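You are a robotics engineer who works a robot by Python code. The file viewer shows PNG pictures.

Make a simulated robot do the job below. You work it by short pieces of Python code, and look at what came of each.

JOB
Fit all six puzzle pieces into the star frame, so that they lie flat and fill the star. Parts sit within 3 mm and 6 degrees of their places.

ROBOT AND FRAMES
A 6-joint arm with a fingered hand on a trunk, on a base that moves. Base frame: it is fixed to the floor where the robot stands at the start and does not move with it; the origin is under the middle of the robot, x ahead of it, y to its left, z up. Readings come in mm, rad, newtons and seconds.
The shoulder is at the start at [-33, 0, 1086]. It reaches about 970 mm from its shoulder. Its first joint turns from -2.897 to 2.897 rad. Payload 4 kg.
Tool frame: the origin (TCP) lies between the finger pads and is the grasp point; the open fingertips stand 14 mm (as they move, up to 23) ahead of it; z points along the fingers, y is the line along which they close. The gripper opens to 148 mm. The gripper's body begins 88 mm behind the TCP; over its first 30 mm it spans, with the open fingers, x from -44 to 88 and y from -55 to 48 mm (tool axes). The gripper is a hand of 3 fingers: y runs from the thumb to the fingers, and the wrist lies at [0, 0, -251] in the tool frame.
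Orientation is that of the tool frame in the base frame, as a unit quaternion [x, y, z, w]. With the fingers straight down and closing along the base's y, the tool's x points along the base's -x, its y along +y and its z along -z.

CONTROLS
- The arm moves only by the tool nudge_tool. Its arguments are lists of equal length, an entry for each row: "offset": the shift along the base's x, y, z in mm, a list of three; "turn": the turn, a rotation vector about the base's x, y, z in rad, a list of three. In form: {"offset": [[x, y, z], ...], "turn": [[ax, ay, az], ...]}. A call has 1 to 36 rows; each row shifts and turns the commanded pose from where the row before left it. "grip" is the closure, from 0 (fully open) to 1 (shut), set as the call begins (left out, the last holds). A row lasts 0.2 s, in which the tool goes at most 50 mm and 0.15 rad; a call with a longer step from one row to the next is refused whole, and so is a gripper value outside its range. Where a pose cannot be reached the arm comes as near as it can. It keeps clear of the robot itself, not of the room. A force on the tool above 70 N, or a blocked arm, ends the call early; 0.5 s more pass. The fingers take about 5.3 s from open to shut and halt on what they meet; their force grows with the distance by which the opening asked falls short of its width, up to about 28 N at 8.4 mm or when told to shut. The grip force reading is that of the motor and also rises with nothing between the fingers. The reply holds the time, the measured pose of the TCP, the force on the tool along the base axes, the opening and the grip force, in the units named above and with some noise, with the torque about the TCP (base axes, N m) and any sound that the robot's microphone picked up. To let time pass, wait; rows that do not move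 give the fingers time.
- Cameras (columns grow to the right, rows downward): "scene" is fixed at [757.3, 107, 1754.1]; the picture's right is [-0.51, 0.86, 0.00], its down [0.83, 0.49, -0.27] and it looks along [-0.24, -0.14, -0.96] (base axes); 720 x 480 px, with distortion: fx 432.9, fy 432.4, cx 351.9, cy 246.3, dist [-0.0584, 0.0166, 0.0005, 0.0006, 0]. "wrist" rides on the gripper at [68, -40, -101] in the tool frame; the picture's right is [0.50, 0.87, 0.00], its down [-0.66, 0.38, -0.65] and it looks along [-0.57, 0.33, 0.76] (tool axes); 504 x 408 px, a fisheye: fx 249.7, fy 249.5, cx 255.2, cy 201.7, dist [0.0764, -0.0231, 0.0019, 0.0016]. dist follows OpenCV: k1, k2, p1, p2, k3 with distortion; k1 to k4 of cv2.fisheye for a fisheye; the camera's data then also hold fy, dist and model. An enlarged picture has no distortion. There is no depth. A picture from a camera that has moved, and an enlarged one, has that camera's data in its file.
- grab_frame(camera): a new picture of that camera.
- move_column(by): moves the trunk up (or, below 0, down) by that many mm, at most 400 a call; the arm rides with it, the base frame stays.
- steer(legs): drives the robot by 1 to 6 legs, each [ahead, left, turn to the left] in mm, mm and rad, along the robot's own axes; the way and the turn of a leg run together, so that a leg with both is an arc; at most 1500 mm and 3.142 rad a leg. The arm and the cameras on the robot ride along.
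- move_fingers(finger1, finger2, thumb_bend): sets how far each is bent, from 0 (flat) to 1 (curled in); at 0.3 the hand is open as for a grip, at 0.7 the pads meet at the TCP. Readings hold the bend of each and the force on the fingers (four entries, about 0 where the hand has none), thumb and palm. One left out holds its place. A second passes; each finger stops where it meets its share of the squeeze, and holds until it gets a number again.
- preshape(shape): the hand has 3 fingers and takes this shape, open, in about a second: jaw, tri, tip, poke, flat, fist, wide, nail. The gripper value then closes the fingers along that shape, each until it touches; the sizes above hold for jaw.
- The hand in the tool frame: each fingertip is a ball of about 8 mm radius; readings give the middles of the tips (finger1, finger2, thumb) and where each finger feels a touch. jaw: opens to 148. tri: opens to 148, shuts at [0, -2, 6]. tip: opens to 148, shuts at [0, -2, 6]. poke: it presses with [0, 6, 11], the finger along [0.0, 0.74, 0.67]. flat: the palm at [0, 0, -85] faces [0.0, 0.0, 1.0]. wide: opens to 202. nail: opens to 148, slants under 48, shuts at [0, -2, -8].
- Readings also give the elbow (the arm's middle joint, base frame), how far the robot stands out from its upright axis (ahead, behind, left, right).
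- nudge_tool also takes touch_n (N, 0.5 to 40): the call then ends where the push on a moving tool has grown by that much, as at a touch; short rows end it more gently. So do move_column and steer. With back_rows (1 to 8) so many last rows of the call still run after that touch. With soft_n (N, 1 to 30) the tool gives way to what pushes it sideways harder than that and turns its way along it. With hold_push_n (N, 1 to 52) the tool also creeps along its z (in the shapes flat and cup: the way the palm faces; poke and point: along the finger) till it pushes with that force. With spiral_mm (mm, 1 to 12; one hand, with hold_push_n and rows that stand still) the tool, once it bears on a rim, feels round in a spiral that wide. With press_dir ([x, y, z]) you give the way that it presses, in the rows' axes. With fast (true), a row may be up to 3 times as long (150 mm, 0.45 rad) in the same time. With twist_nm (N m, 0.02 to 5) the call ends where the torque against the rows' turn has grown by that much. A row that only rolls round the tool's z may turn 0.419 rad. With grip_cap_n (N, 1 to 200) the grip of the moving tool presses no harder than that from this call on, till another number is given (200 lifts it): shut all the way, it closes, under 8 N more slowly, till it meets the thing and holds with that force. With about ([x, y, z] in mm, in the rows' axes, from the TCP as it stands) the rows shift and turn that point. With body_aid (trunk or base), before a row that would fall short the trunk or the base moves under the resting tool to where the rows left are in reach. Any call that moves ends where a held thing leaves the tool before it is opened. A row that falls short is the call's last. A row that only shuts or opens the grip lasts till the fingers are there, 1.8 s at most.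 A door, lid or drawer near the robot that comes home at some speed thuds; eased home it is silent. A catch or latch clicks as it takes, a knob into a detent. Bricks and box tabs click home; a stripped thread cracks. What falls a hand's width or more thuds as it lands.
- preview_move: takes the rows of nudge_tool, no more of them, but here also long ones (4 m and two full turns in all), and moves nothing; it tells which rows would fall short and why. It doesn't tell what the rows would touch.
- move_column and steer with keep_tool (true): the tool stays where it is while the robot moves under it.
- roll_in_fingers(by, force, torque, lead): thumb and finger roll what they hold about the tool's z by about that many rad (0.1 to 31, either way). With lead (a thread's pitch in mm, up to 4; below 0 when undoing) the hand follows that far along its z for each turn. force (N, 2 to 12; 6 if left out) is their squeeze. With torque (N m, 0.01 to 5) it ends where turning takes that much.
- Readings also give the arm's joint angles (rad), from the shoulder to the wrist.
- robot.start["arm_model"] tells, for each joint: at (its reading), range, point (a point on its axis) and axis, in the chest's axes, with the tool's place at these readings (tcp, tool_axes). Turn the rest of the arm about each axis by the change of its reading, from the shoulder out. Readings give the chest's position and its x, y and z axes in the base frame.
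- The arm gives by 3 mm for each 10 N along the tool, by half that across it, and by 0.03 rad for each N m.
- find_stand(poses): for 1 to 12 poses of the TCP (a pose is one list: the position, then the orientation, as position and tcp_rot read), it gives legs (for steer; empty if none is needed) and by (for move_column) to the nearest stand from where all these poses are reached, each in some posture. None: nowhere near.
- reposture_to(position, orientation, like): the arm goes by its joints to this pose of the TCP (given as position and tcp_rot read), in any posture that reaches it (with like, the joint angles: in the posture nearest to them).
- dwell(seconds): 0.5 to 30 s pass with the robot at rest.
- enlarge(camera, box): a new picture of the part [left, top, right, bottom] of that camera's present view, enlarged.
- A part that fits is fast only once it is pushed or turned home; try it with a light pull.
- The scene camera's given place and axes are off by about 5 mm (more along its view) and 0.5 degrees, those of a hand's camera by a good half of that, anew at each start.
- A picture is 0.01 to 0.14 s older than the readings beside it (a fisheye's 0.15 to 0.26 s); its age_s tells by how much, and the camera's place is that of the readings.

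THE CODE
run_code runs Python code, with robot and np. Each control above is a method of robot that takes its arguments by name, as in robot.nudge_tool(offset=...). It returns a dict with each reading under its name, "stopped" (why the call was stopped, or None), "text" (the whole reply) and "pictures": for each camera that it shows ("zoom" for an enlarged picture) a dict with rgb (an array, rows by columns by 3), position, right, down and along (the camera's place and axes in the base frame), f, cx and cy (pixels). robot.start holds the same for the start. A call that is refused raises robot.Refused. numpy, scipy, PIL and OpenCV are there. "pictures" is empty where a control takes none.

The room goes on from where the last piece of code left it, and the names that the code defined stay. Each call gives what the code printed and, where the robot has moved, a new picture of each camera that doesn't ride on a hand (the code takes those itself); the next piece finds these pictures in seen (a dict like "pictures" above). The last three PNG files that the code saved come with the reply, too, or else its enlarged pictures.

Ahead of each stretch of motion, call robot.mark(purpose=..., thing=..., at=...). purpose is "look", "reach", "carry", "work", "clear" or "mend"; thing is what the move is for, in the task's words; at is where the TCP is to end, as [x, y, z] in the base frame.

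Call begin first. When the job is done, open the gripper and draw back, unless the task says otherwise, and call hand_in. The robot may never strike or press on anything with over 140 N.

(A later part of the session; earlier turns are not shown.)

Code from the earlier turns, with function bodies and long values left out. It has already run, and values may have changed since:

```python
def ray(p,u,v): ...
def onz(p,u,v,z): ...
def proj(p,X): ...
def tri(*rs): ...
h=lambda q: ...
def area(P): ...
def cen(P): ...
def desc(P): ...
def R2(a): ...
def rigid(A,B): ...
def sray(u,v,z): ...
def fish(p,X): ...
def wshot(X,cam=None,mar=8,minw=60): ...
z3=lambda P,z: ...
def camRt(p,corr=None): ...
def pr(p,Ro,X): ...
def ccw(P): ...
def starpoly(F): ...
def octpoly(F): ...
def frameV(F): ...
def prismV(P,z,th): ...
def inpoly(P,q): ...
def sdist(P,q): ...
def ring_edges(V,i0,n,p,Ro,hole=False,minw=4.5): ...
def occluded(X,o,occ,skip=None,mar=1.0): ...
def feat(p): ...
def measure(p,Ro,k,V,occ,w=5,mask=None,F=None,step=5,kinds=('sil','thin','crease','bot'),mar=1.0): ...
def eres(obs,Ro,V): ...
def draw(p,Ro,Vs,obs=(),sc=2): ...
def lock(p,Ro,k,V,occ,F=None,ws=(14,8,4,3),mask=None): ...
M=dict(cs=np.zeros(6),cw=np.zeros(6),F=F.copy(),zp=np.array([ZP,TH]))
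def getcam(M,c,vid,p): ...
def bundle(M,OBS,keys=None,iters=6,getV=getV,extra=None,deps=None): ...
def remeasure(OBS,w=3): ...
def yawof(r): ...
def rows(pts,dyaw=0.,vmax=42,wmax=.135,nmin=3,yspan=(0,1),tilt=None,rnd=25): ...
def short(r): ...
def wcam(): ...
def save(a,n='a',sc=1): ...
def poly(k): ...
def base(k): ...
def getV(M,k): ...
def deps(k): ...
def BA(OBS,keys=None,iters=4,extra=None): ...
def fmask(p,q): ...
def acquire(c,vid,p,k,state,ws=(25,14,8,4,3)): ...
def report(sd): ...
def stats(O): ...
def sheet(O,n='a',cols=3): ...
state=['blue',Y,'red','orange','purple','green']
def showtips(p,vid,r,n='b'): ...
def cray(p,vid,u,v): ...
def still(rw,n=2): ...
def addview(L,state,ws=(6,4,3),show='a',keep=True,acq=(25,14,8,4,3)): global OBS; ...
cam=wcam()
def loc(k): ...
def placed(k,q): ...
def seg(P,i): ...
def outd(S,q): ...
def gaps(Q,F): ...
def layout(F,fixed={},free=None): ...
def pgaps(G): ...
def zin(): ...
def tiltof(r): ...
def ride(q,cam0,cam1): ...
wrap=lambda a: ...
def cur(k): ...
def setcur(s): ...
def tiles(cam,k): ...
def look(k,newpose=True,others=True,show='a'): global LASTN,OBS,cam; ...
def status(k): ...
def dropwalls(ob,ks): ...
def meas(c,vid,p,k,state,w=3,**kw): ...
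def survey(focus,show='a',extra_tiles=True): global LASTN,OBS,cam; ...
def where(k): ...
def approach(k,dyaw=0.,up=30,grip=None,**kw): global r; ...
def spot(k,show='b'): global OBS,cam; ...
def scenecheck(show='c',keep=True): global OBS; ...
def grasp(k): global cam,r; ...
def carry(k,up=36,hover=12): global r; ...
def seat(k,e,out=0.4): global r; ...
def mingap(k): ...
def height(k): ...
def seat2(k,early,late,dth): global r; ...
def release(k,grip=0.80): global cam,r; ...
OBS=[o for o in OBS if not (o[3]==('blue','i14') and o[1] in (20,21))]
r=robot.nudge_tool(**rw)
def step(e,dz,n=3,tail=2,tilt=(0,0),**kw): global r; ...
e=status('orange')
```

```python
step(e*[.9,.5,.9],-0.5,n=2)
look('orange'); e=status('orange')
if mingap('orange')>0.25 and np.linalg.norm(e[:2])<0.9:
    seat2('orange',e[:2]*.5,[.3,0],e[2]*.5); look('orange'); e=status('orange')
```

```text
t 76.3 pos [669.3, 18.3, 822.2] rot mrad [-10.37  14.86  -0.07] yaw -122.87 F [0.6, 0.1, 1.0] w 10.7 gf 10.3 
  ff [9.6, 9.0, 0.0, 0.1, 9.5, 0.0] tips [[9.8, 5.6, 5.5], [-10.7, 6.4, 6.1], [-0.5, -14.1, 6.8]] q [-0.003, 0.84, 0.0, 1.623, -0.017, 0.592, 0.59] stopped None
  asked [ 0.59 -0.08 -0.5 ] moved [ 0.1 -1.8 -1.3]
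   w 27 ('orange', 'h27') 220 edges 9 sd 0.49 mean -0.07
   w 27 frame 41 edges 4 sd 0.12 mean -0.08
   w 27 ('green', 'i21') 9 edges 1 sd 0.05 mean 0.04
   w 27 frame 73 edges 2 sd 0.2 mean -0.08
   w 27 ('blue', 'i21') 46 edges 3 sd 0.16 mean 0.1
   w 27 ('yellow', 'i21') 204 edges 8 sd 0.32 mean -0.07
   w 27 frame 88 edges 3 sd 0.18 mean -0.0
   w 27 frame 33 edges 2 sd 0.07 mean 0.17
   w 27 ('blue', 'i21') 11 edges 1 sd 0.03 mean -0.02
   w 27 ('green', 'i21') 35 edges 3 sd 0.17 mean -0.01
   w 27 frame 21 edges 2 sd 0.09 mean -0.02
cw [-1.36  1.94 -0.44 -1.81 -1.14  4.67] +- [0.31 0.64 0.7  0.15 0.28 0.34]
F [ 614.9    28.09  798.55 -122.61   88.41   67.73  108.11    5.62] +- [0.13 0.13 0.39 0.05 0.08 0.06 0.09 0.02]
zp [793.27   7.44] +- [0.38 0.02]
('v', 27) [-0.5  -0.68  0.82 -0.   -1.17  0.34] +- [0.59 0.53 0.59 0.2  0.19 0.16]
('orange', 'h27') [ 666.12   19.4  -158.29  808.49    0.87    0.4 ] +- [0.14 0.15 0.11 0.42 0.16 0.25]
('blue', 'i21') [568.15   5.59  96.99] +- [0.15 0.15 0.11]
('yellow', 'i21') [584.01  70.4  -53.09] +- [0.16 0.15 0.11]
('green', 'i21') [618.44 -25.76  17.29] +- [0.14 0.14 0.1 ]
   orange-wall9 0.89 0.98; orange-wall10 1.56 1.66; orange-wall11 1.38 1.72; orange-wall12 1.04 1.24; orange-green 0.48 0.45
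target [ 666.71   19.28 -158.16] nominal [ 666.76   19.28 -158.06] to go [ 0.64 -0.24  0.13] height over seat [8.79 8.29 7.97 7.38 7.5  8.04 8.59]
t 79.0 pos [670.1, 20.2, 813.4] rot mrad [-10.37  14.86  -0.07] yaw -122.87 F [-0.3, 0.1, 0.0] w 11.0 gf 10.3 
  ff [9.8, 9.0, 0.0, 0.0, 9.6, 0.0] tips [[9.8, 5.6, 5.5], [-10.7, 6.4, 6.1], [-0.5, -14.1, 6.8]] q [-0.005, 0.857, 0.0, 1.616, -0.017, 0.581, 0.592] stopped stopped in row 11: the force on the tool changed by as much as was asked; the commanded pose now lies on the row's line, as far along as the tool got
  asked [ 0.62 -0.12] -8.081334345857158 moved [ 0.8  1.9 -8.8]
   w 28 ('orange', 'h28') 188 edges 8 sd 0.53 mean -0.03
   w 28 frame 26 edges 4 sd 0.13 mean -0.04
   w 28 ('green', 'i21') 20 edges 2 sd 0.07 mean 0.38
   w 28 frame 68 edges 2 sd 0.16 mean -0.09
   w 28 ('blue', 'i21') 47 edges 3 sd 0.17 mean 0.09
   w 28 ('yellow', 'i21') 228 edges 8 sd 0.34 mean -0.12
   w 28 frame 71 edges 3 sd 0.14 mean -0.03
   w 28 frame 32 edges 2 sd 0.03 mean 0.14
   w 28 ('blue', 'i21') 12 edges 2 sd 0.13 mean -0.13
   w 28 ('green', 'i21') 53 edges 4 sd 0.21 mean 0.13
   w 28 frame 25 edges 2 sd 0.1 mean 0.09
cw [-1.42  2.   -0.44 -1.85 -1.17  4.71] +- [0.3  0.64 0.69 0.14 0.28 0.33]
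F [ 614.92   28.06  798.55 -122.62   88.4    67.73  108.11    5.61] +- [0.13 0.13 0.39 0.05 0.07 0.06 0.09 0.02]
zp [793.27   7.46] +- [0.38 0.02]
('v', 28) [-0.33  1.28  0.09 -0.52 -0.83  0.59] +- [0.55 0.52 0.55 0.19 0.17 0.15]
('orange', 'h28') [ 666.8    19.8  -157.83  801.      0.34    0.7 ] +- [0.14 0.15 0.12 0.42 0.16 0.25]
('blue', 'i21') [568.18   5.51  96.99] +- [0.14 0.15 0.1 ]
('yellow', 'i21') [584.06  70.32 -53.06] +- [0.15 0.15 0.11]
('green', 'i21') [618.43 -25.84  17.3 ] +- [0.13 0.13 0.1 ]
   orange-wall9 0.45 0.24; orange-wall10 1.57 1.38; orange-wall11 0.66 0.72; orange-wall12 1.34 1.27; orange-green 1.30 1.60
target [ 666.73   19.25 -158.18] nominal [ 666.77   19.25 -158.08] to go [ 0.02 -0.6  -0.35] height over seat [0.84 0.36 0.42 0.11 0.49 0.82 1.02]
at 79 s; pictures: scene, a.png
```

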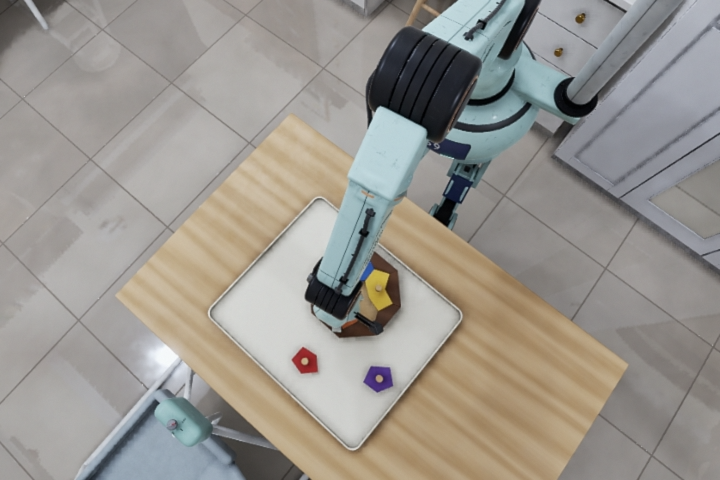

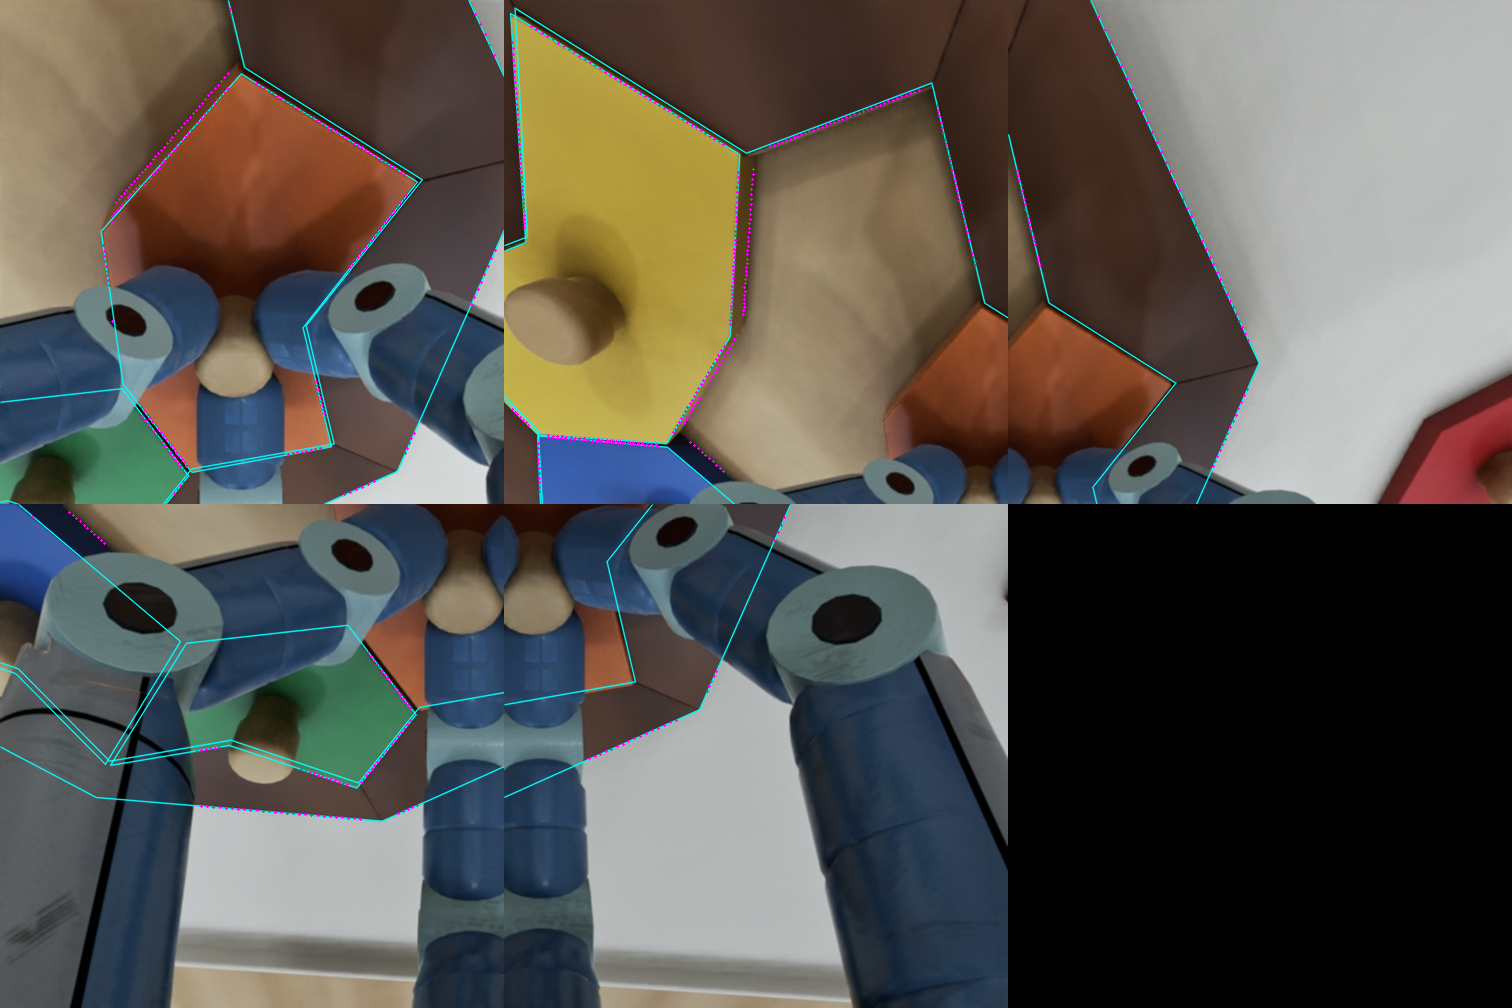

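```python
def forecast():
    fx={base(s):M[s][:3] for s in state if isinstance(s,tuple) and s[1][0] in 'ih'}
    Ly=layout(M['F'],fx); Q={k:placed(k,v) for k,v in {**fx,**Ly}.items()}
    pgaps({a:b for a,b in gaps(Q,M['F']).items() if any(k in a for k in Ly)})
forecast()
step(np.array([.35,-1.0,-.004]),0,n=2)
look('orange'); e=status('orange'); forecast()
```

```text
red-wall7 0.74 0.80; red-wall8 1.06 1.22; yellow-red 0.68 0.72; red-orange 0.62 0.60; blue-purple 1.03 0.70; yellow-purple 0.82 1.37; red-purple 1.04 1.20; orange-purple 0.71 0.92; green-purple 1.39 1.30
t 79.8 pos [670.5, 18.3, 814.2] rot mrad [-10.37  14.86  -0.07] yaw -122.87 F [-0.2, 1.2, 0.4] w 11.0 gf 10.2 
  ff [9.8, 8.9, 0.0, 0.0, 9.6, 0.1] tips [[9.8, 5.6, 5.5], [-10.7, 6.4, 6.1], [-0.5, -14.1, 6.8]] q [-0.003, 0.859, 0.0, 1.613, -0.017, 0.583, 0.59] stopped None
  asked [ 0.35 -1.    0.  ] moved [ 0.4 -1.9  0.8]
   w 29 ('orange', 'h29') 177 edges 7 sd 0.56 mean -0.12
   w 29 frame 26 edges 4 sd 0.16 mean -0.1
   w 29 ('green', 'i21') 21 edges 2 sd 0.05 mean 0.24
   w 29 frame 69 edges 2 sd 0.19 mean -0.11
   w 29 ('blue', 'i21') 49 edges 3 sd 0.13 mean 0.06
   w 29 ('yellow', 'i21') 212 edges 8 sd 0.32 mean -0.1
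   w 29 frame 70 edges 3 sd 0.11 mean -0.0
   w 29 frame 32 edges 2 sd 0.03 mean 0.11
   w 29 ('blue', 'i21') 11 edges 2 sd 0.13 mean -0.15
   w 29 ('green', 'i21') 51 edges 4 sd 0.13 mean 0.07
   w 29 frame 24 edges 2 sd 0.09 mean 0.07
cw [-1.48  2.05 -0.45 -1.83 -1.17  4.78] +- [0.3  0.63 0.69 0.14 0.28 0.33]
F [ 614.94   28.1   798.56 -122.61   88.4    67.72  108.1     5.61] +- [0.12 0.12 0.39 0.05 0.07 0.06 0.09 0.02]
zp [793.27   7.46] +- [0.38 0.02]
('v', 29) [-0.71  0.46  0.8   0.05 -0.16  1.09] +- [0.56 0.52 0.54 0.18 0.17 0.14]
('orange', 'h29') [ 667.43   19.1  -157.9   801.02    0.29    1.  ] +- [0.13 0.15 0.13 0.43 0.16 0.25]
('blue', 'i21') [568.21   5.52  97.  ] +- [0.14 0.14 0.1 ]
('yellow', 'i21') [584.09  70.32 -53.05] +- [0.15 0.14 0.11]
('green', 'i21') [618.43 -25.82  17.31] +- [0.13 0.13 0.1 ]
   orange-wall9 0.74 0.58; orange-wall10 0.62 0.48; orange-wall11 0.26 0.37; orange-wall12 0.45 0.44; orange-green 1.57 1.85
target [ 666.75   19.29 -158.18] nominal [ 666.78   19.3  -158.09] to go [-0.56  0.16 -0.28] height over seat [0.79 0.18 0.36 0.05 0.61 0.98 1.13]
   red-wall7 1.11 1.11; red-wall8 0.92 1.02; yellow-red 1.06 1.05; red-orange 1.15 1.24; blue-purple 1.22 0.85; yellow-purple 1.13 1.68; red-purple 0.91 1.11; orange-purple 1.10 1.23; green-purple 1.20 1.10
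at 80 s; pictures: scene, a.png
```

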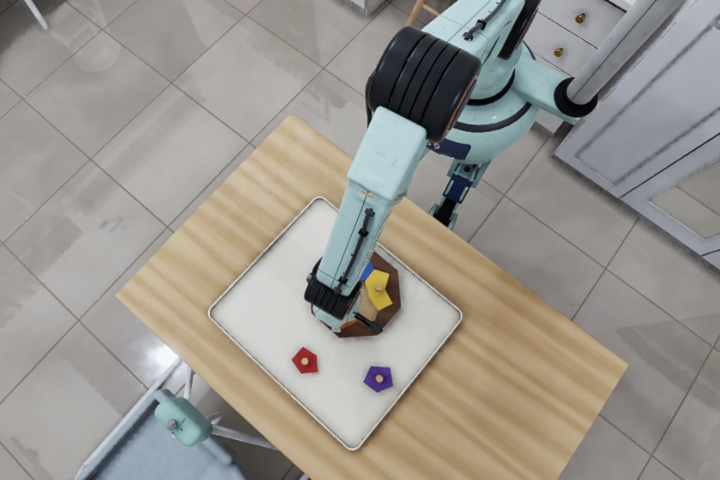

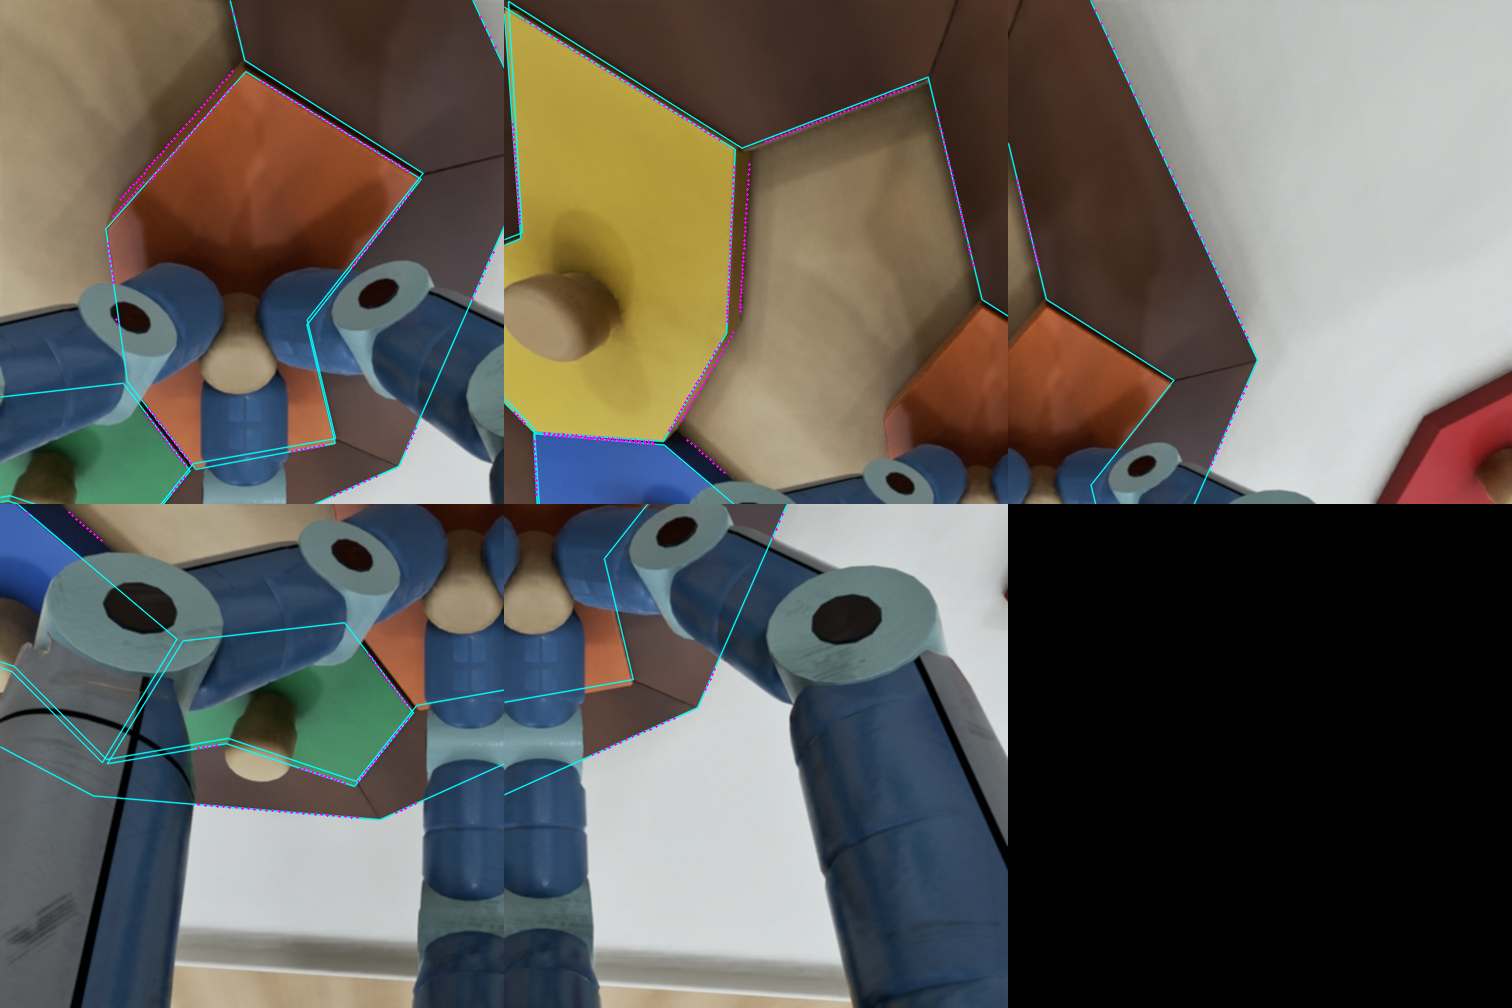

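```python
def approach(k,dyaw=0.,up=30,tilt=None):
    global r
    g=np.r_[where(k)+[1.5,.8],M['zp'][0]+38]; d=g-r['position']
    rw=still(rows([[0,0,up],[d[0],d[1],up],d],dyaw,vmax=40,yspan=(.15,.95),rnd=12,nmin=8,tilt=tilt),3)
    pv=robot.preview_move(**rw)['text'].split('\n')[0]; print(pv,len(rw['offset']),g); assert 'every row' in pv
    robot.mark(purpose='reach',thing=k+' puzzle piece',at=(g-[0,0,23]).tolist())
    r=robot.nudge_tool(**rw); short(r)
_st=stats
def stats(O):
    if len(O)<=2: return _st(O)
    agg={}
    for c,vid,p,k,ob in O:
        if len(ob): agg.setdefault(k,[]).append(eres(ob,getcam(M,c,vid,p),getV(M,k)))
    print('  ',{base(k):(len(np.concatenate(v)),float(np.std(np.concatenate(v)).round(2))) for k,v in agg.items()})
release('orange'); forecast()
approach('red',tilt=-tiltof(r)); spot('red'); save(cam['rgb'],'c',2)
```

```text
t 81.2 pos [670.4, 18.2, 814.2] rot mrad [-10.37  14.86  -0.07] yaw -122.87 F [-0.1, -0.4, 0.9] w 29.7 gf 0.0 
  ff [0.3, 0.1, 0.0, 0.0, 0.1, 0.0] tips [[19.6, 12.3, 6.1], [-18.8, 10.4, 6.9], [-0.1, -23.0, 5.7]] q [-0.003, 0.859, 0.0, 1.614, -0.017, 0.583, 0.59] stopped None
   {'frame': (234, 0.12), 'orange': (352, 0.54), 'green': (100, 0.1), 'blue': (53, 0.12), 'yellow': (212, 0.27)}
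F [ 614.95   28.14  798.56 -122.61   88.4    67.72  108.1     5.62] +- [0.12 0.12 0.39 0.05 0.07 0.06 0.09 0.02]
('v', 30) [-0.49  0.5   0.9   0.06 -0.12  1.04] +- [0.63 0.53 0.68 0.17 0.18 0.14]
('blue', 'i29') [568.28   5.49  97.09] +- [0.17 0.16 0.32]
('yellow', 'i29') [584.15  70.27 -53.01] +- [0.15 0.15 0.13]
('orange', 'i29') [ 667.21   18.96 -158.24] +- [0.13 0.13 0.09]
('green', 'i29') [618.42 -25.84  17.38] +- [0.14 0.14 0.16]
   blue-wall0 0.37 0.56; blue-wall1 0.36 0.70; blue-wall2 0.71 1.11; yellow-wall3 1.18 0.64; yellow-wall4 1.49 0.96; yellow-wall5 0.98 0.61; yellow-wall6 0.68 0.40; orange-wall9 0.86 0.80; orange-wall10 0.37 0.41; orange-wall11 0.57 0.71; orange-wall12 0.18 0.38; green-wall13 0.32 0.28; green-wall14 0.06 0.04; green-wall15 0.02 0.13; blue-yellow 1.09 0.34; orange-green 1.32 1.55; green-blue 1.24 1.19
   red-wall7 1.16 1.17; red-wall8 0.90 1.01; yellow-red 1.01 1.03; red-orange 1.09 1.34; blue-purple 1.08 0.82; yellow-purple 0.98 1.62; red-purple 0.91 1.15; orange-purple 1.01 0.98; green-purple 1.18 1.15
every row is in reach 11 [802.69  15.96 831.27]
t 83.5 pos [802.3, 16.5, 831.2] rot mrad [ 5.27  2.87 -0.01] yaw -122.77 F [0.6, -0.2, -0.1] w 29.7 gf 0.1 
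  ff [0.0, 0.0, 0.0, 0.0, 0.0, 0.1] tips [[20.0, 11.8, 6.3], [-18.8, 10.4, 6.9], [-0.1, -23.0, 5.7]] q [0.007, 1.133, 0.0, 0.916, 0.007, 0.991, 0.562] stopped None
   w 31 red 214 edges 7 sd 1.09 mean 0.08
view corr [ 0.27  1.18 -0.17  1.11 -0.84  0.56]
ok True [801.08  15.15]
at 84 s; pictures: scene, a.png, b.png, c.png
```

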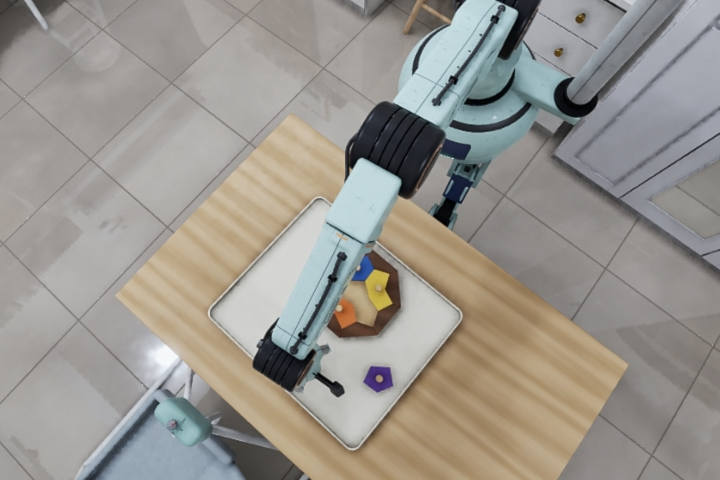

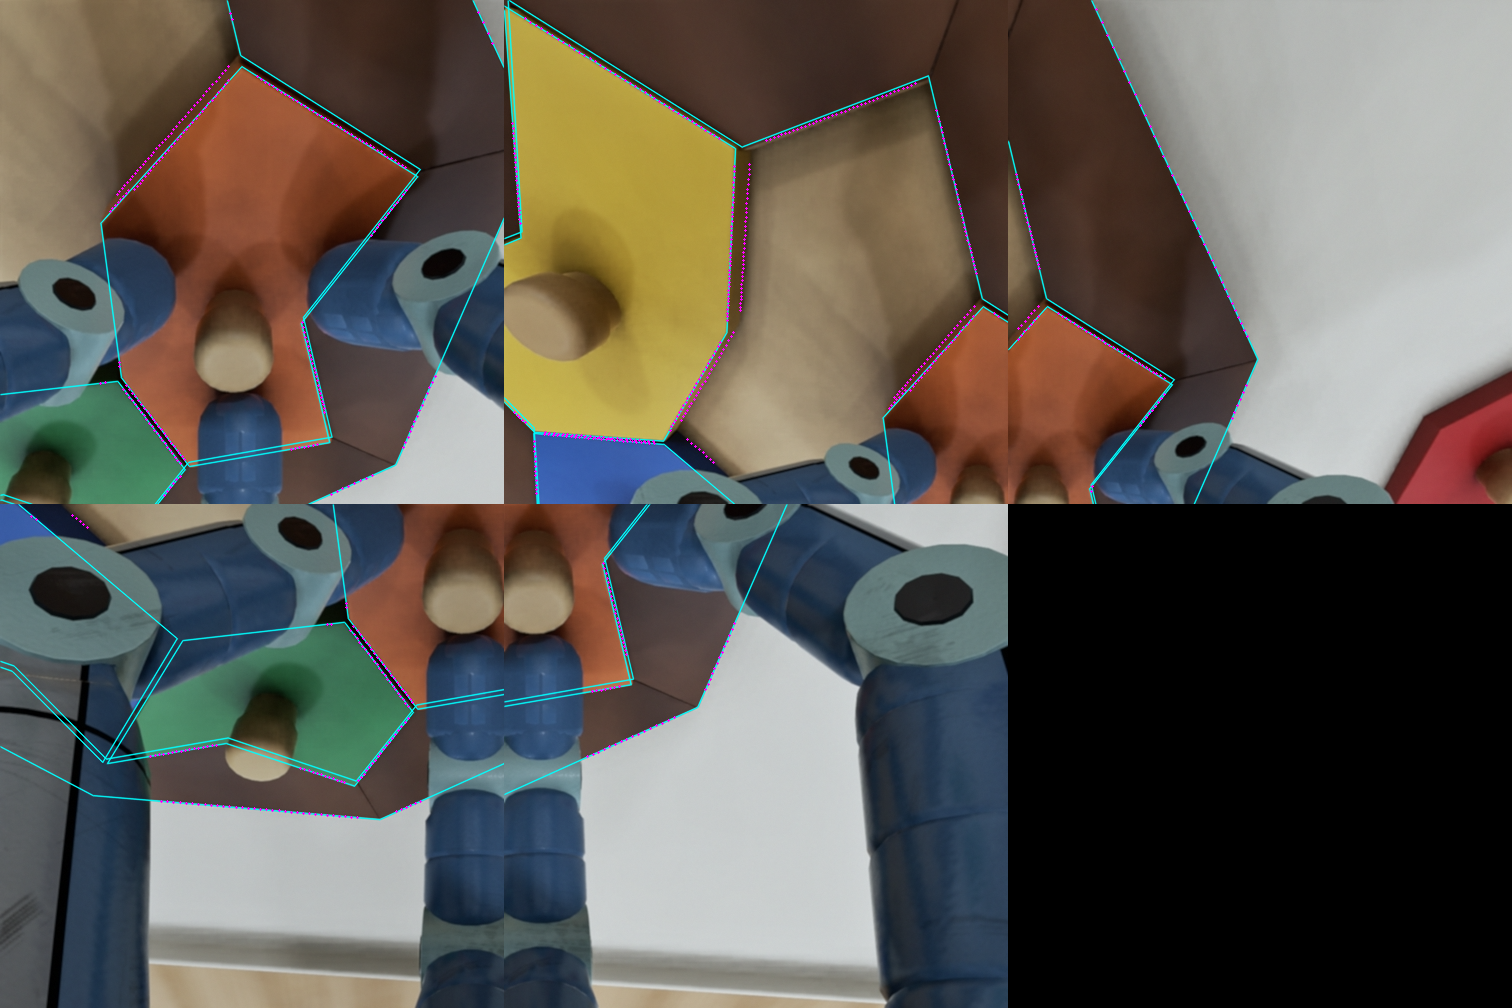

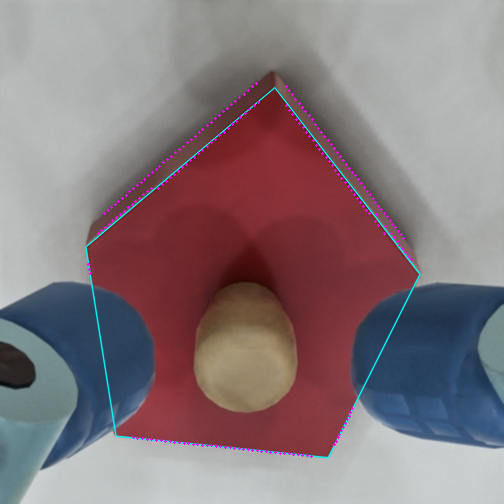

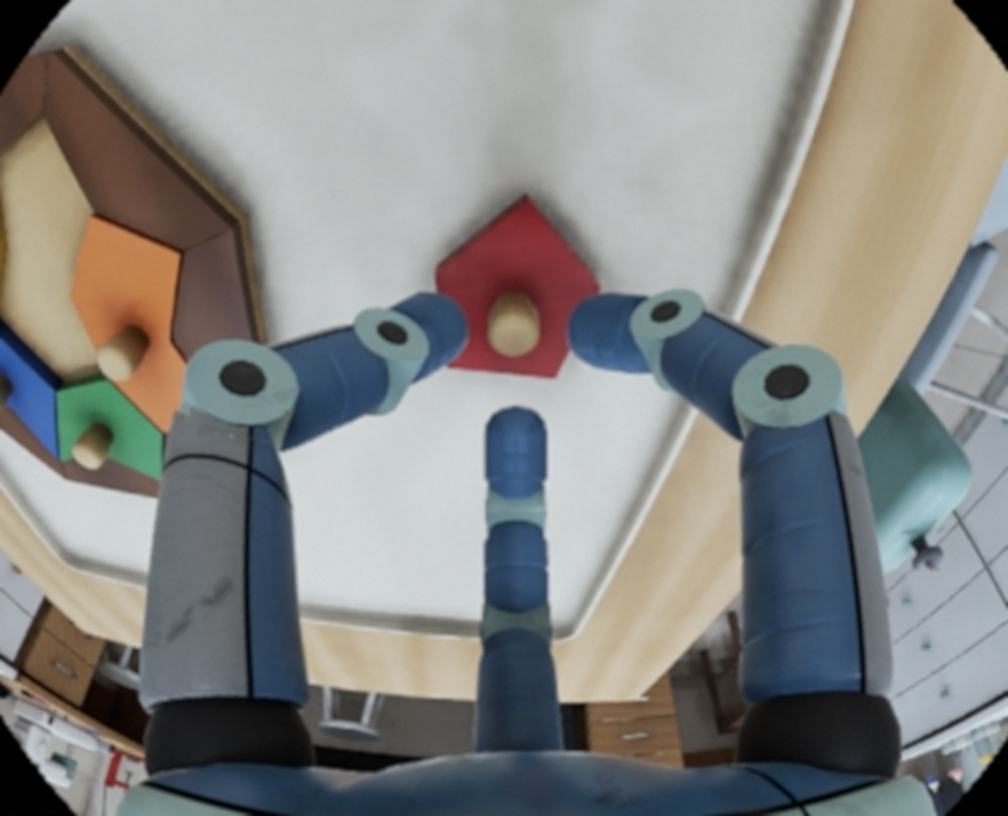

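```python
grasp('red')
assert 9.5<r['grip_width']<15 and min(np.array(r['finger forces'])[[0,1,4]])>5
carry('red',up=38,hover=13)
look('red'); e=status('red'); save(LASTN[0][2]['rgb'],'c',2)
```

```text
to go [ -0.32  -1.02 -23.51] by tcp [-1.22 -1.35]
t 84.9 pos [803.2, 15.5, 806.6] rot mrad [ 3.51  1.92 -0.  ] yaw -122.77 F [-0.4, -0.2, -0.1] w 29.7 gf 0.0 
  ff [0.1, 0.0, 0.0, 0.0, 0.0, 0.0] tips [[20.0, 11.8, 6.3], [-18.8, 10.4, 6.9], [-0.1, -23.0, 5.7]] q [0.007, 1.176, 0.0, 0.899, 0.007, 0.967, 0.56] stopped None
t 87.0 pos [803.1, 15.4, 806.6] rot mrad [ 3.51  1.92 -0.  ] yaw -122.77 F [0.3, 0.3, -0.5] w 9.9 gf 10.4 
  ff [8.4, 8.2, 0.0, 0.1, 8.6, 0.0] tips [[11.0, 6.4, 6.6], [-10.8, 7.5, 5.0], [-0.7, -11.6, 6.5]] q [0.009, 1.176, 0.0, 0.899, 0.007, 0.965, 0.56] stopped None
   w 32 ('red', 'h32') 160 edges 7 sd 0.72 mean -0.1
('red', 'h32') [802.06  14.88   0.22 793.56  -0.88   0.04] +- [0.04 0.13 0.12 0.27 0.34 0.21]
expected [800.7   15.46 794.02]
every row is in reach 13 [643.71  72.85 826.45]
t 89.7 pos [643.5, 72.4, 826.7] rot mrad [ 2.47 -1.37 -0.  ] yaw -148.06 F [-0.5, 0.5, -0.1] w 9.9 gf 10.0 
  ff [8.5, 8.2, 0.0, 0.0, 8.6, 0.0] tips [[11.2, 5.5, 5.6], [-10.8, 7.5, 5.0], [-0.7, -11.6, 6.5]] q [-0.099, 0.784, 0.0, 1.738, -0.017, 0.518, 1.127] stopped None
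   {'red': (171, 0.53), 'yellow': (92, 0.23), 'orange': (104, 0.27), 'frame': (155, 0.11), 'blue': (16, 0.06), 'green': (53, 0.14)}
cw [-1.47  2.06 -0.42 -1.75 -1.21  4.87] +- [0.29 0.61 0.67 0.13 0.27 0.33]
F [ 614.91   28.17  798.55 -122.61   88.37   67.7   108.06    5.61] +- [0.12 0.11 0.39 0.05 0.07 0.05 0.08 0.02]
zp [793.27   7.47] +- [0.38 0.02]
('v', 33) [ 0.37 -0.21 -0.32  0.1   0.38 -0.16] +- [0.52 0.67 0.61 0.2  0.17 0.14]
('red', 'h33') [642.08  71.17 -24.56 814.02  -0.96   0.48] +- [0.15 0.19 0.15 0.48 0.29 0.27]
('blue', 'i29') [568.18   5.58  97.08] +- [0.16 0.16 0.31]
('yellow', 'i29') [584.08  70.34 -52.97] +- [0.14 0.14 0.12]
('orange', 'i29') [ 667.11   18.96 -158.24] +- [0.12 0.12 0.08]
('green', 'i29') [618.32 -25.77  17.36] +- [0.13 0.13 0.15]
   red-wall7 2.26 2.29; red-wall8 2.08 1.74; yellow-red 1.11 1.00; red-orange 0.50 0.90
target [642.64  72.35 -24.9 ] nominal [642.71  72.63 -25.05] to go [ 0.63  1.31 -0.34] height over seat [14.04 13.38 12.96 13.48 14.14]
at 90 s; pictures: scene, b.png, a.png, c.png
```

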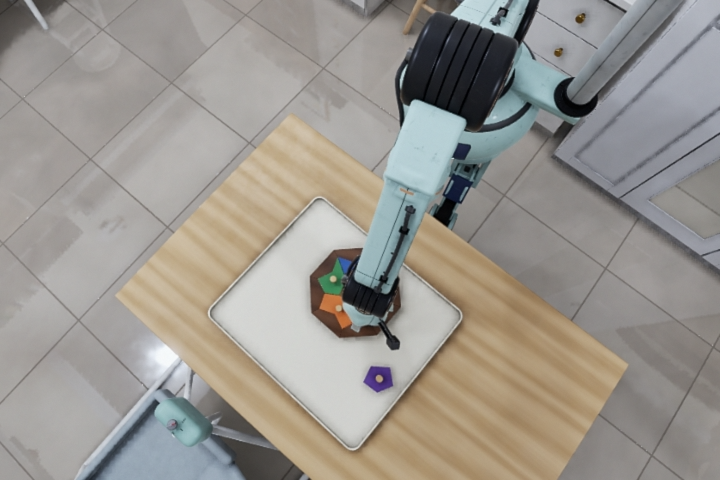

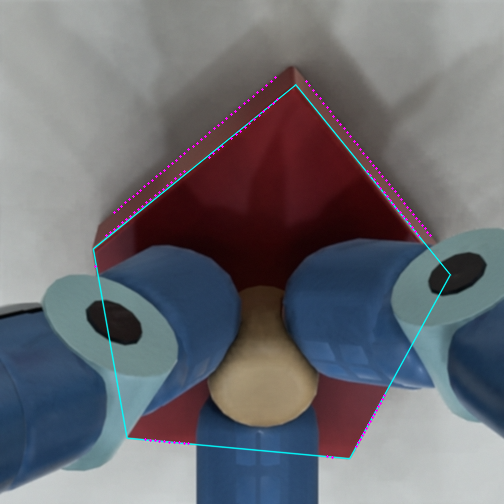

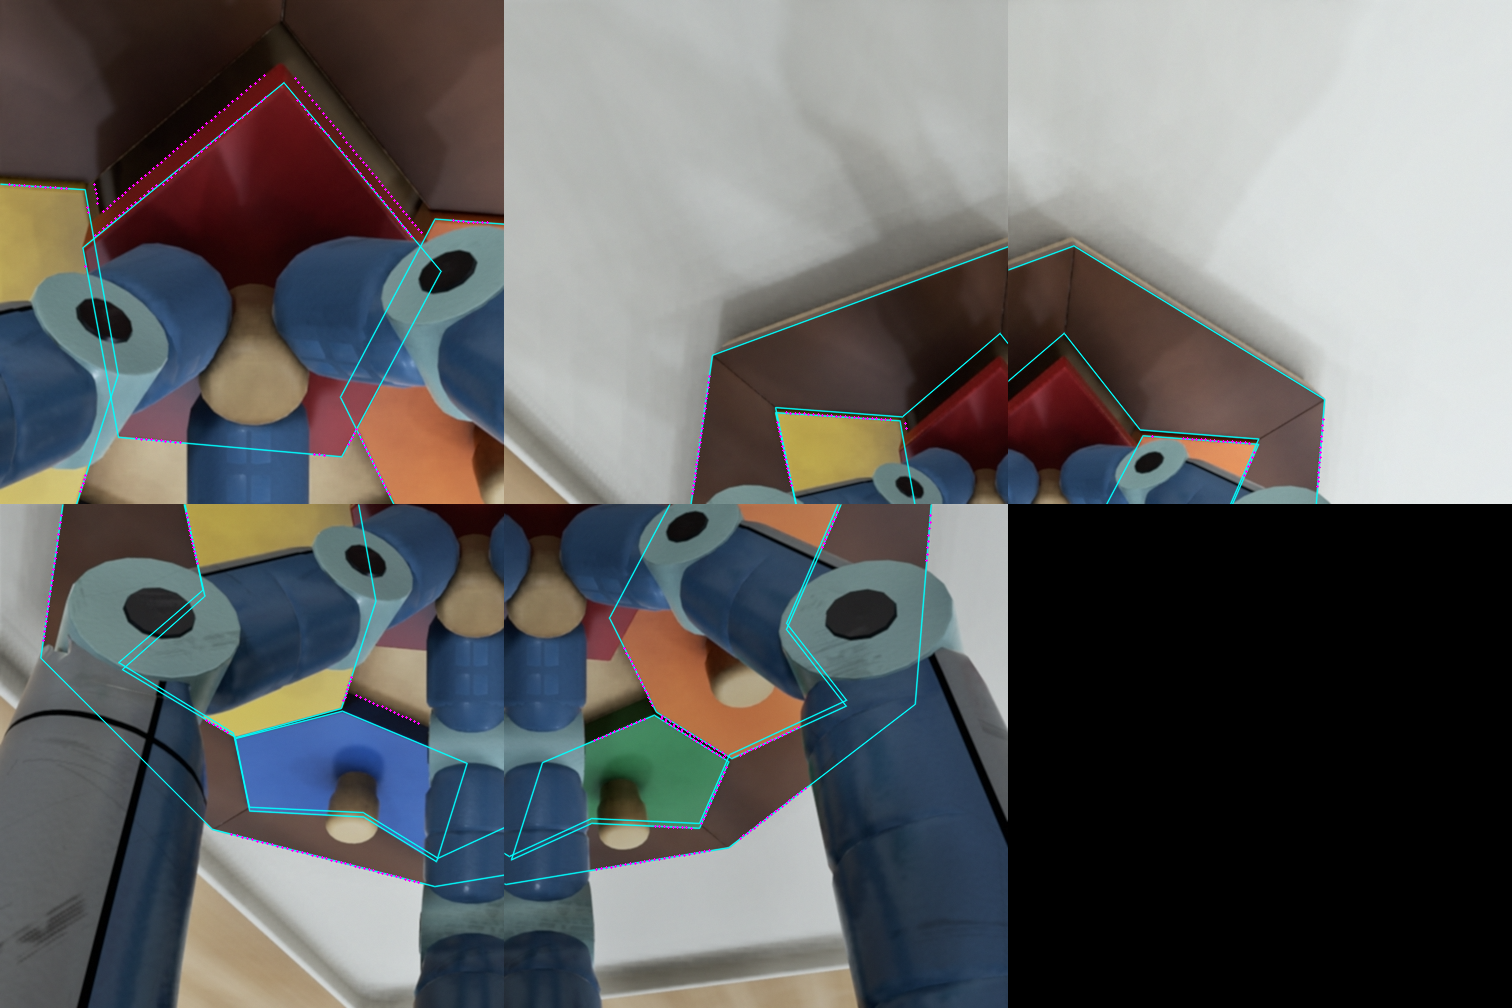

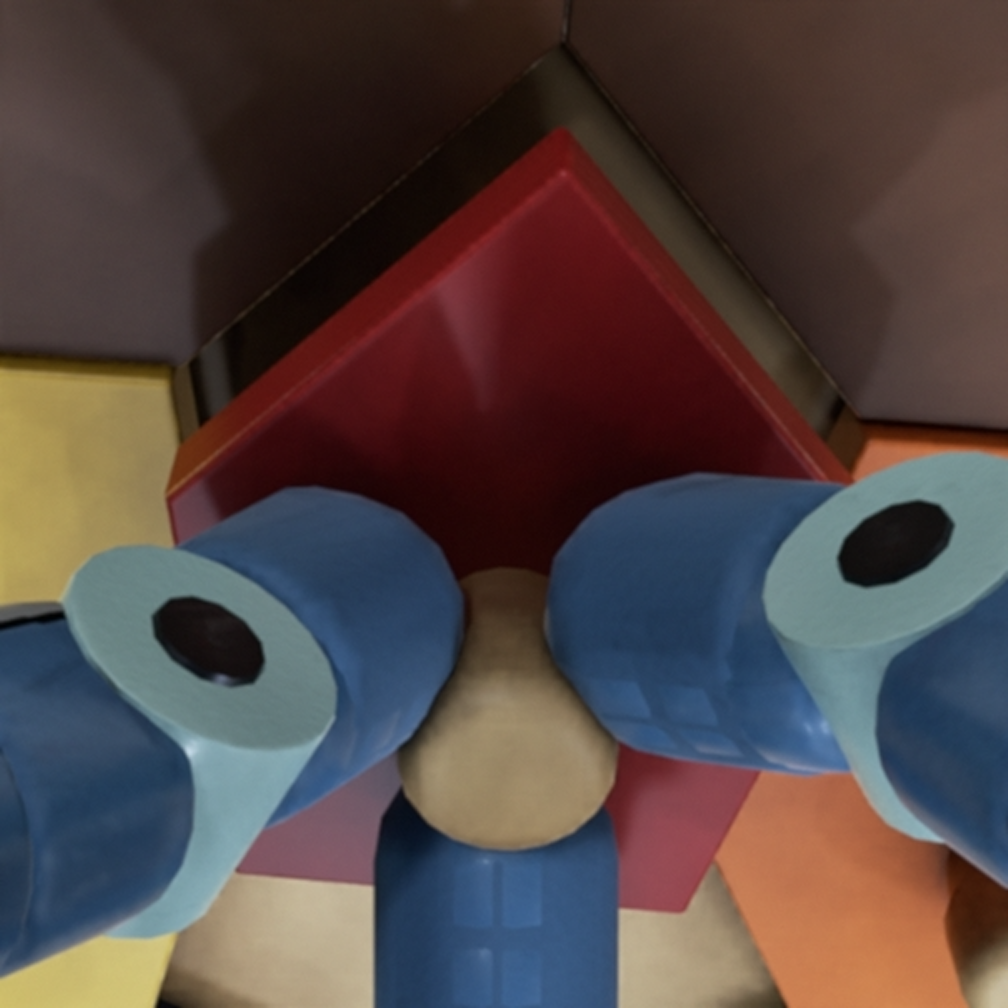

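```python
step(e*[.5,.85,1],8.7-height('red'),tilt=(.006,-.003))
look('red'); e=status('red')
if mingap('red')>0.45 and np.linalg.norm(e[:2])<0.9:
    seat2('red',e[:2]*.4,np.array([.2,.35])+e[:2]*.6,e[2]*.5); look('red'); e=status('red'); forecast()
```

```text
t 90.8 pos [644.5, 73.4, 823.9] rot mrad [  7.17 -10.42  -0.04] yaw -147.84 F [0.3, 0.6, 0.5] w 9.9 gf 9.9 
  ff [8.6, 8.2, 0.0, 0.0, 8.6, 0.0] tips [[11.2, 5.5, 5.6], [-10.8, 7.5, 5.0], [-0.7, -11.6, 6.5]] q [-0.099, 0.791, 0.0, 1.74, -0.01, 0.501, 1.121] stopped None
  asked [ 0.31  1.11 -4.26] moved [ 1.   1.  -2.8]
   {'red': (167, 0.49), 'yellow': (82, 0.15), 'orange': (95, 0.2), 'frame': (153, 0.09), 'blue': (16, 0.05), 'green': (53, 0.11)}
cw [-1.38  1.87 -0.26 -1.73 -1.16  4.92] +- [0.28 0.61 0.67 0.13 0.27 0.33]
F [ 614.98   28.19  798.57 -122.63   88.37   67.7   108.06    5.61] +- [0.11 0.11 0.39 0.05 0.07 0.05 0.08 0.02]
zp [793.28   7.47] +- [0.38 0.02]
('v', 34) [ 1.36 -1.09 -0.27 -0.53  0.21  1.22] +- [0.51 0.66 0.57 0.19 0.17 0.13]
('red', 'h34') [643.11  72.16 -24.65 810.05  -0.56   0.14] +- [0.15 0.19 0.18 0.49 0.3  0.31]
('blue', 'i29') [568.23   5.63  97.08] +- [0.15 0.15 0.31]
('yellow', 'i29') [584.14  70.39 -52.94] +- [0.14 0.14 0.12]
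('orange', 'i29') [ 667.16   18.96 -158.23] +- [0.11 0.12 0.07]
('green', 'i29') [618.36 -25.74  17.34] +- [0.13 0.12 0.14]
   red-wall7 1.43 1.53; red-wall8 0.88 0.53; yellow-red 1.58 1.52; red-orange 0.55 0.90
target [642.71  72.37 -24.93] nominal [642.79  72.64 -25.09] to go [-0.38  0.28 -0.28] height over seat [9.79 9.45 9.29 9.61 9.93]
t 93.3 pos [642.0, 73.1, 815.3] rot mrad [  7.11 -10.47  -0.04] yaw -148.53 F [0.1, 0.2, 0.2] w 11.3 gf 10.5 
  ff [8.9, 9.2, 0.0, 0.0, 8.6, 0.0] tips [[11.1, 7.4, 5.3], [-10.8, 7.5, 5.0], [-0.6, -11.7, 5.6]] q [-0.101, 0.81, 0.0, 1.738, -0.01, 0.485, 1.131] stopped stopped in row 10: the force on the tool changed by as much as was asked; the commanded pose now lies on the row's line, as far along as the tool got
  asked [-0.18  0.63] -9.614201891172002 moved [-2.5 -0.3 -8.6]
   {'red': (98, 0.88), 'yellow': (86, 0.4), 'orange': (117, 0.63), 'frame': (192, 0.18), 'blue': (16, 0.05), 'green': (56, 0.12)}
cw [-1.34  1.84 -0.22 -1.79 -1.14  4.91] +- [0.28 0.6  0.66 0.13 0.27 0.33]
F [ 615.01   28.13  798.57 -122.63   88.35   67.69  108.04    5.61] +- [0.11 0.11 0.39 0.05 0.07 0.05 0.08 0.02]
zp [793.28   7.47] +- [0.38 0.02]
('v', 35) [-0.25 -0.49 -0.3  -0.98 -0.02 -0.92] +- [0.47 0.62 0.53 0.18 0.15 0.13]
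('red', 'h35') [642.21  73.23 -24.86 801.83   0.55   0.13] +- [0.17 0.34 0.16 0.73 0.61 0.32]
('blue', 'i29') [568.21   5.59  97.09] +- [0.15 0.15 0.3 ]
('yellow', 'i29') [584.12  70.35 -52.95] +- [0.13 0.13 0.11]
('orange', 'i29') [ 667.16   18.86 -158.24] +- [0.11 0.11 0.07]
('green', 'i29') [618.36 -25.78  17.33] +- [0.12 0.12 0.13]
   red-wall7 -0.07 0.19; red-wall8 1.41 1.19; yellow-red 0.19 0.27; red-orange 2.22 2.42
target [642.72  72.3  -24.93] nominal [642.82  72.56 -25.08] to go [ 0.52 -1.   -0.07] height over seat [1.36 1.63 1.62 1.27 1.08]
   blue-purple 1.19 0.93; yellow-purple 0.90 1.61; red-purple 1.25 1.41; orange-purple 0.98 0.95; green-purple 1.29 1.28
at 93 s; pictures: scene, a.png
```

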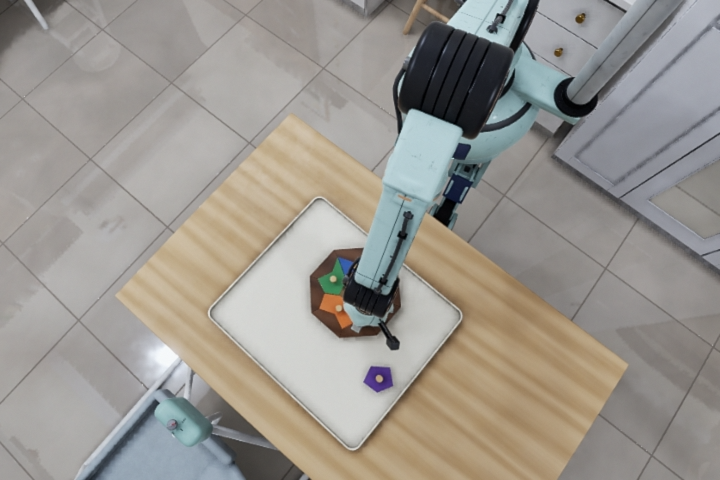

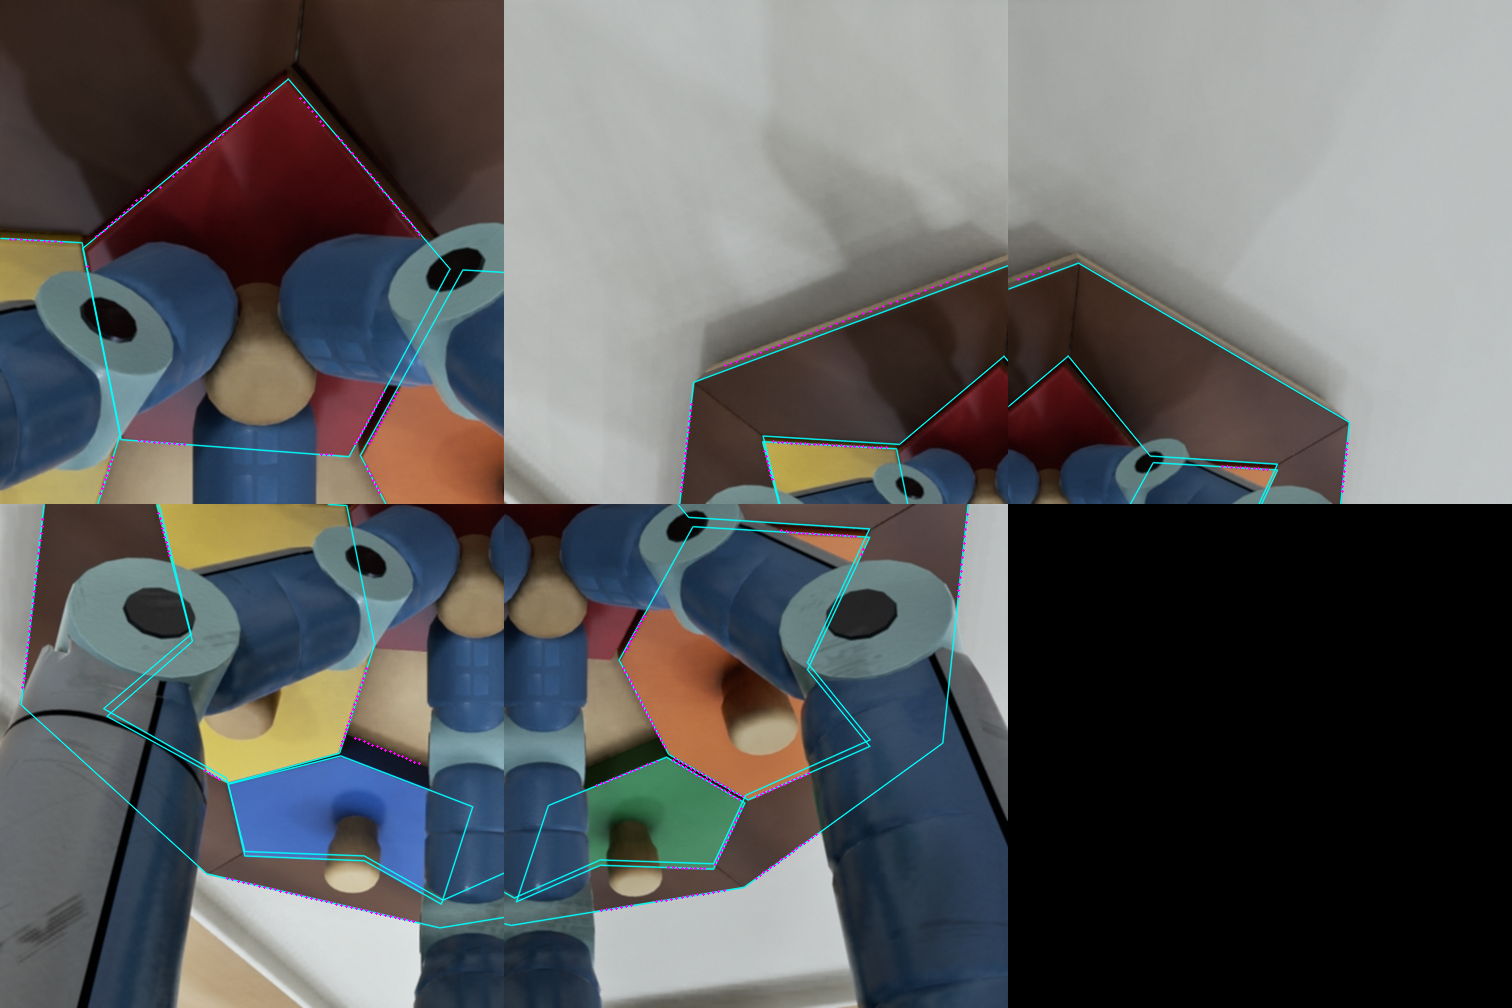

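```python
OBS=[o for o in OBS if o[1]!=35]
release('red'); forecast()
s=('red','chk'); M[s]=np.r_[M[cur('red')],zin(),0,0]
N=[(c,v,p,s,ob) for c,v,p,k,ob in LASTN if k==cur('red')]; sd=BA(N,keys=[s]); report(sd); print('flat z',zin()); q=M.pop(s)
assert abs(q[3]-zin())<2 and np.abs(q[4:]).max()<.04
approach('purple',np.radians(15.5),tilt=-tiltof(r)*.8); spot('purple'); scenecheck()
```

```text
t 94.7 pos [642.1, 73.2, 815.3] rot mrad [  5.18 -11.01  -0.04] yaw -148.53 F [0.3, -0.5, -0.3] w 32.4 gf 0.2 
  ff [0.1, 0.1, 0.0, 0.0, 0.0, 0.0] tips [[20.6, 12.0, 5.4], [-20.5, 11.0, 4.6], [0.5, -24.0, 5.2]] q [-0.101, 0.812, 0.0, 1.738, -0.01, 0.483, 1.131] stopped None
   {'yellow': (99, 0.37), 'red': (164, 0.79), 'orange': (131, 0.49), 'frame': (171, 0.11), 'blue': (19, 0.05), 'green': (58, 0.09)}
F [ 615.01   28.12  798.57 -122.63   88.35   67.68  108.04    5.61] +- [0.11 0.11 0.39 0.05 0.07 0.05 0.08 0.02]
('v', 36) [-0.23  0.21  0.12 -1.15  0.03 -0.8 ] +- [0.61 0.69 0.81 0.2  0.18 0.13]
('blue', 'i35') [568.22   5.55  97.06] +- [0.23 0.31 0.53]
('yellow', 'i35') [583.85  70.38 -53.  ] +- [0.15 0.16 0.16]
('red', 'i35') [641.85  72.25 -24.6 ] +- [0.14 0.13 0.13]
('orange', 'i35') [ 667.15   18.6  -158.17] +- [0.13 0.14 0.15]
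('green', 'i35') [618.33 -25.77  17.24] +- [0.16 0.15 0.28]
   blue-wall0 0.22 0.43; blue-wall1 0.32 0.68; blue-wall2 0.56 0.97; yellow-wall3 0.82 0.28; yellow-wall4 1.28 0.73; yellow-wall5 0.57 0.19; yellow-wall6 0.75 0.48; red-wall7 0.97 0.96; red-wall8 2.09 1.68; orange-wall9 1.18 1.02; orange-wall10 0.32 0.30; orange-wall11 0.63 0.82; orange-wall12 -0.08 -0.02; green-wall13 0.41 0.46; green-wall14 -0.05 0.03; green-wall15 0.14 0.35; blue-yellow 1.15 0.39; yellow-red 0.60 0.53; red-orange 1.82 2.03; orange-green 1.08 1.50; green-blue 1.24 1.09
   blue-purple 0.92 0.60; yellow-purple 1.35 1.93; red-purple 0.58 0.85; orange-purple 1.09 1.07; green-purple 0.97 0.86
('red', 'chk') [642.05  72.64 -24.41 801.36   1.01   1.45] +- [0.06 0.12 0.11 0.23 0.27 0.39]
flat z 800.4362893043534
every row is in reach 11 [751.75 169.98 831.28]
t 96.9 pos [752.4, 170.9, 829.5] rot mrad [ 8.36  5.83 -0.02] yaw -132.86 F [-0.2, -0.9, 0.4] w 32.6 gf 0.0 
  ff [0.0, 0.1, 0.0, 0.1, 0.0, 0.0] tips [[20.6, 12.0, 5.4], [-20.5, 11.0, 4.6], [0.5, -24.0, 5.2]] q [-0.232, 1.037, 0.0, 1.14, -0.019, 0.869, 0.991] stopped None
   w 37 purple 135 edges 6 sd 0.37 mean 0.06
view corr [ 0.7  -0.35 -0.63 -0.32 -1.23 -0.28]
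ok True [750.25 169.05]
   {'frame': (149, 0.39), 'blue': (58, 0.48), 'yellow': (80, 0.47), 'red': (72, 0.46), 'orange': (98, 0.38), 'green': (79, 0.36)}
at 97 s; pictures: scene, a.png, b.png, c.png
```

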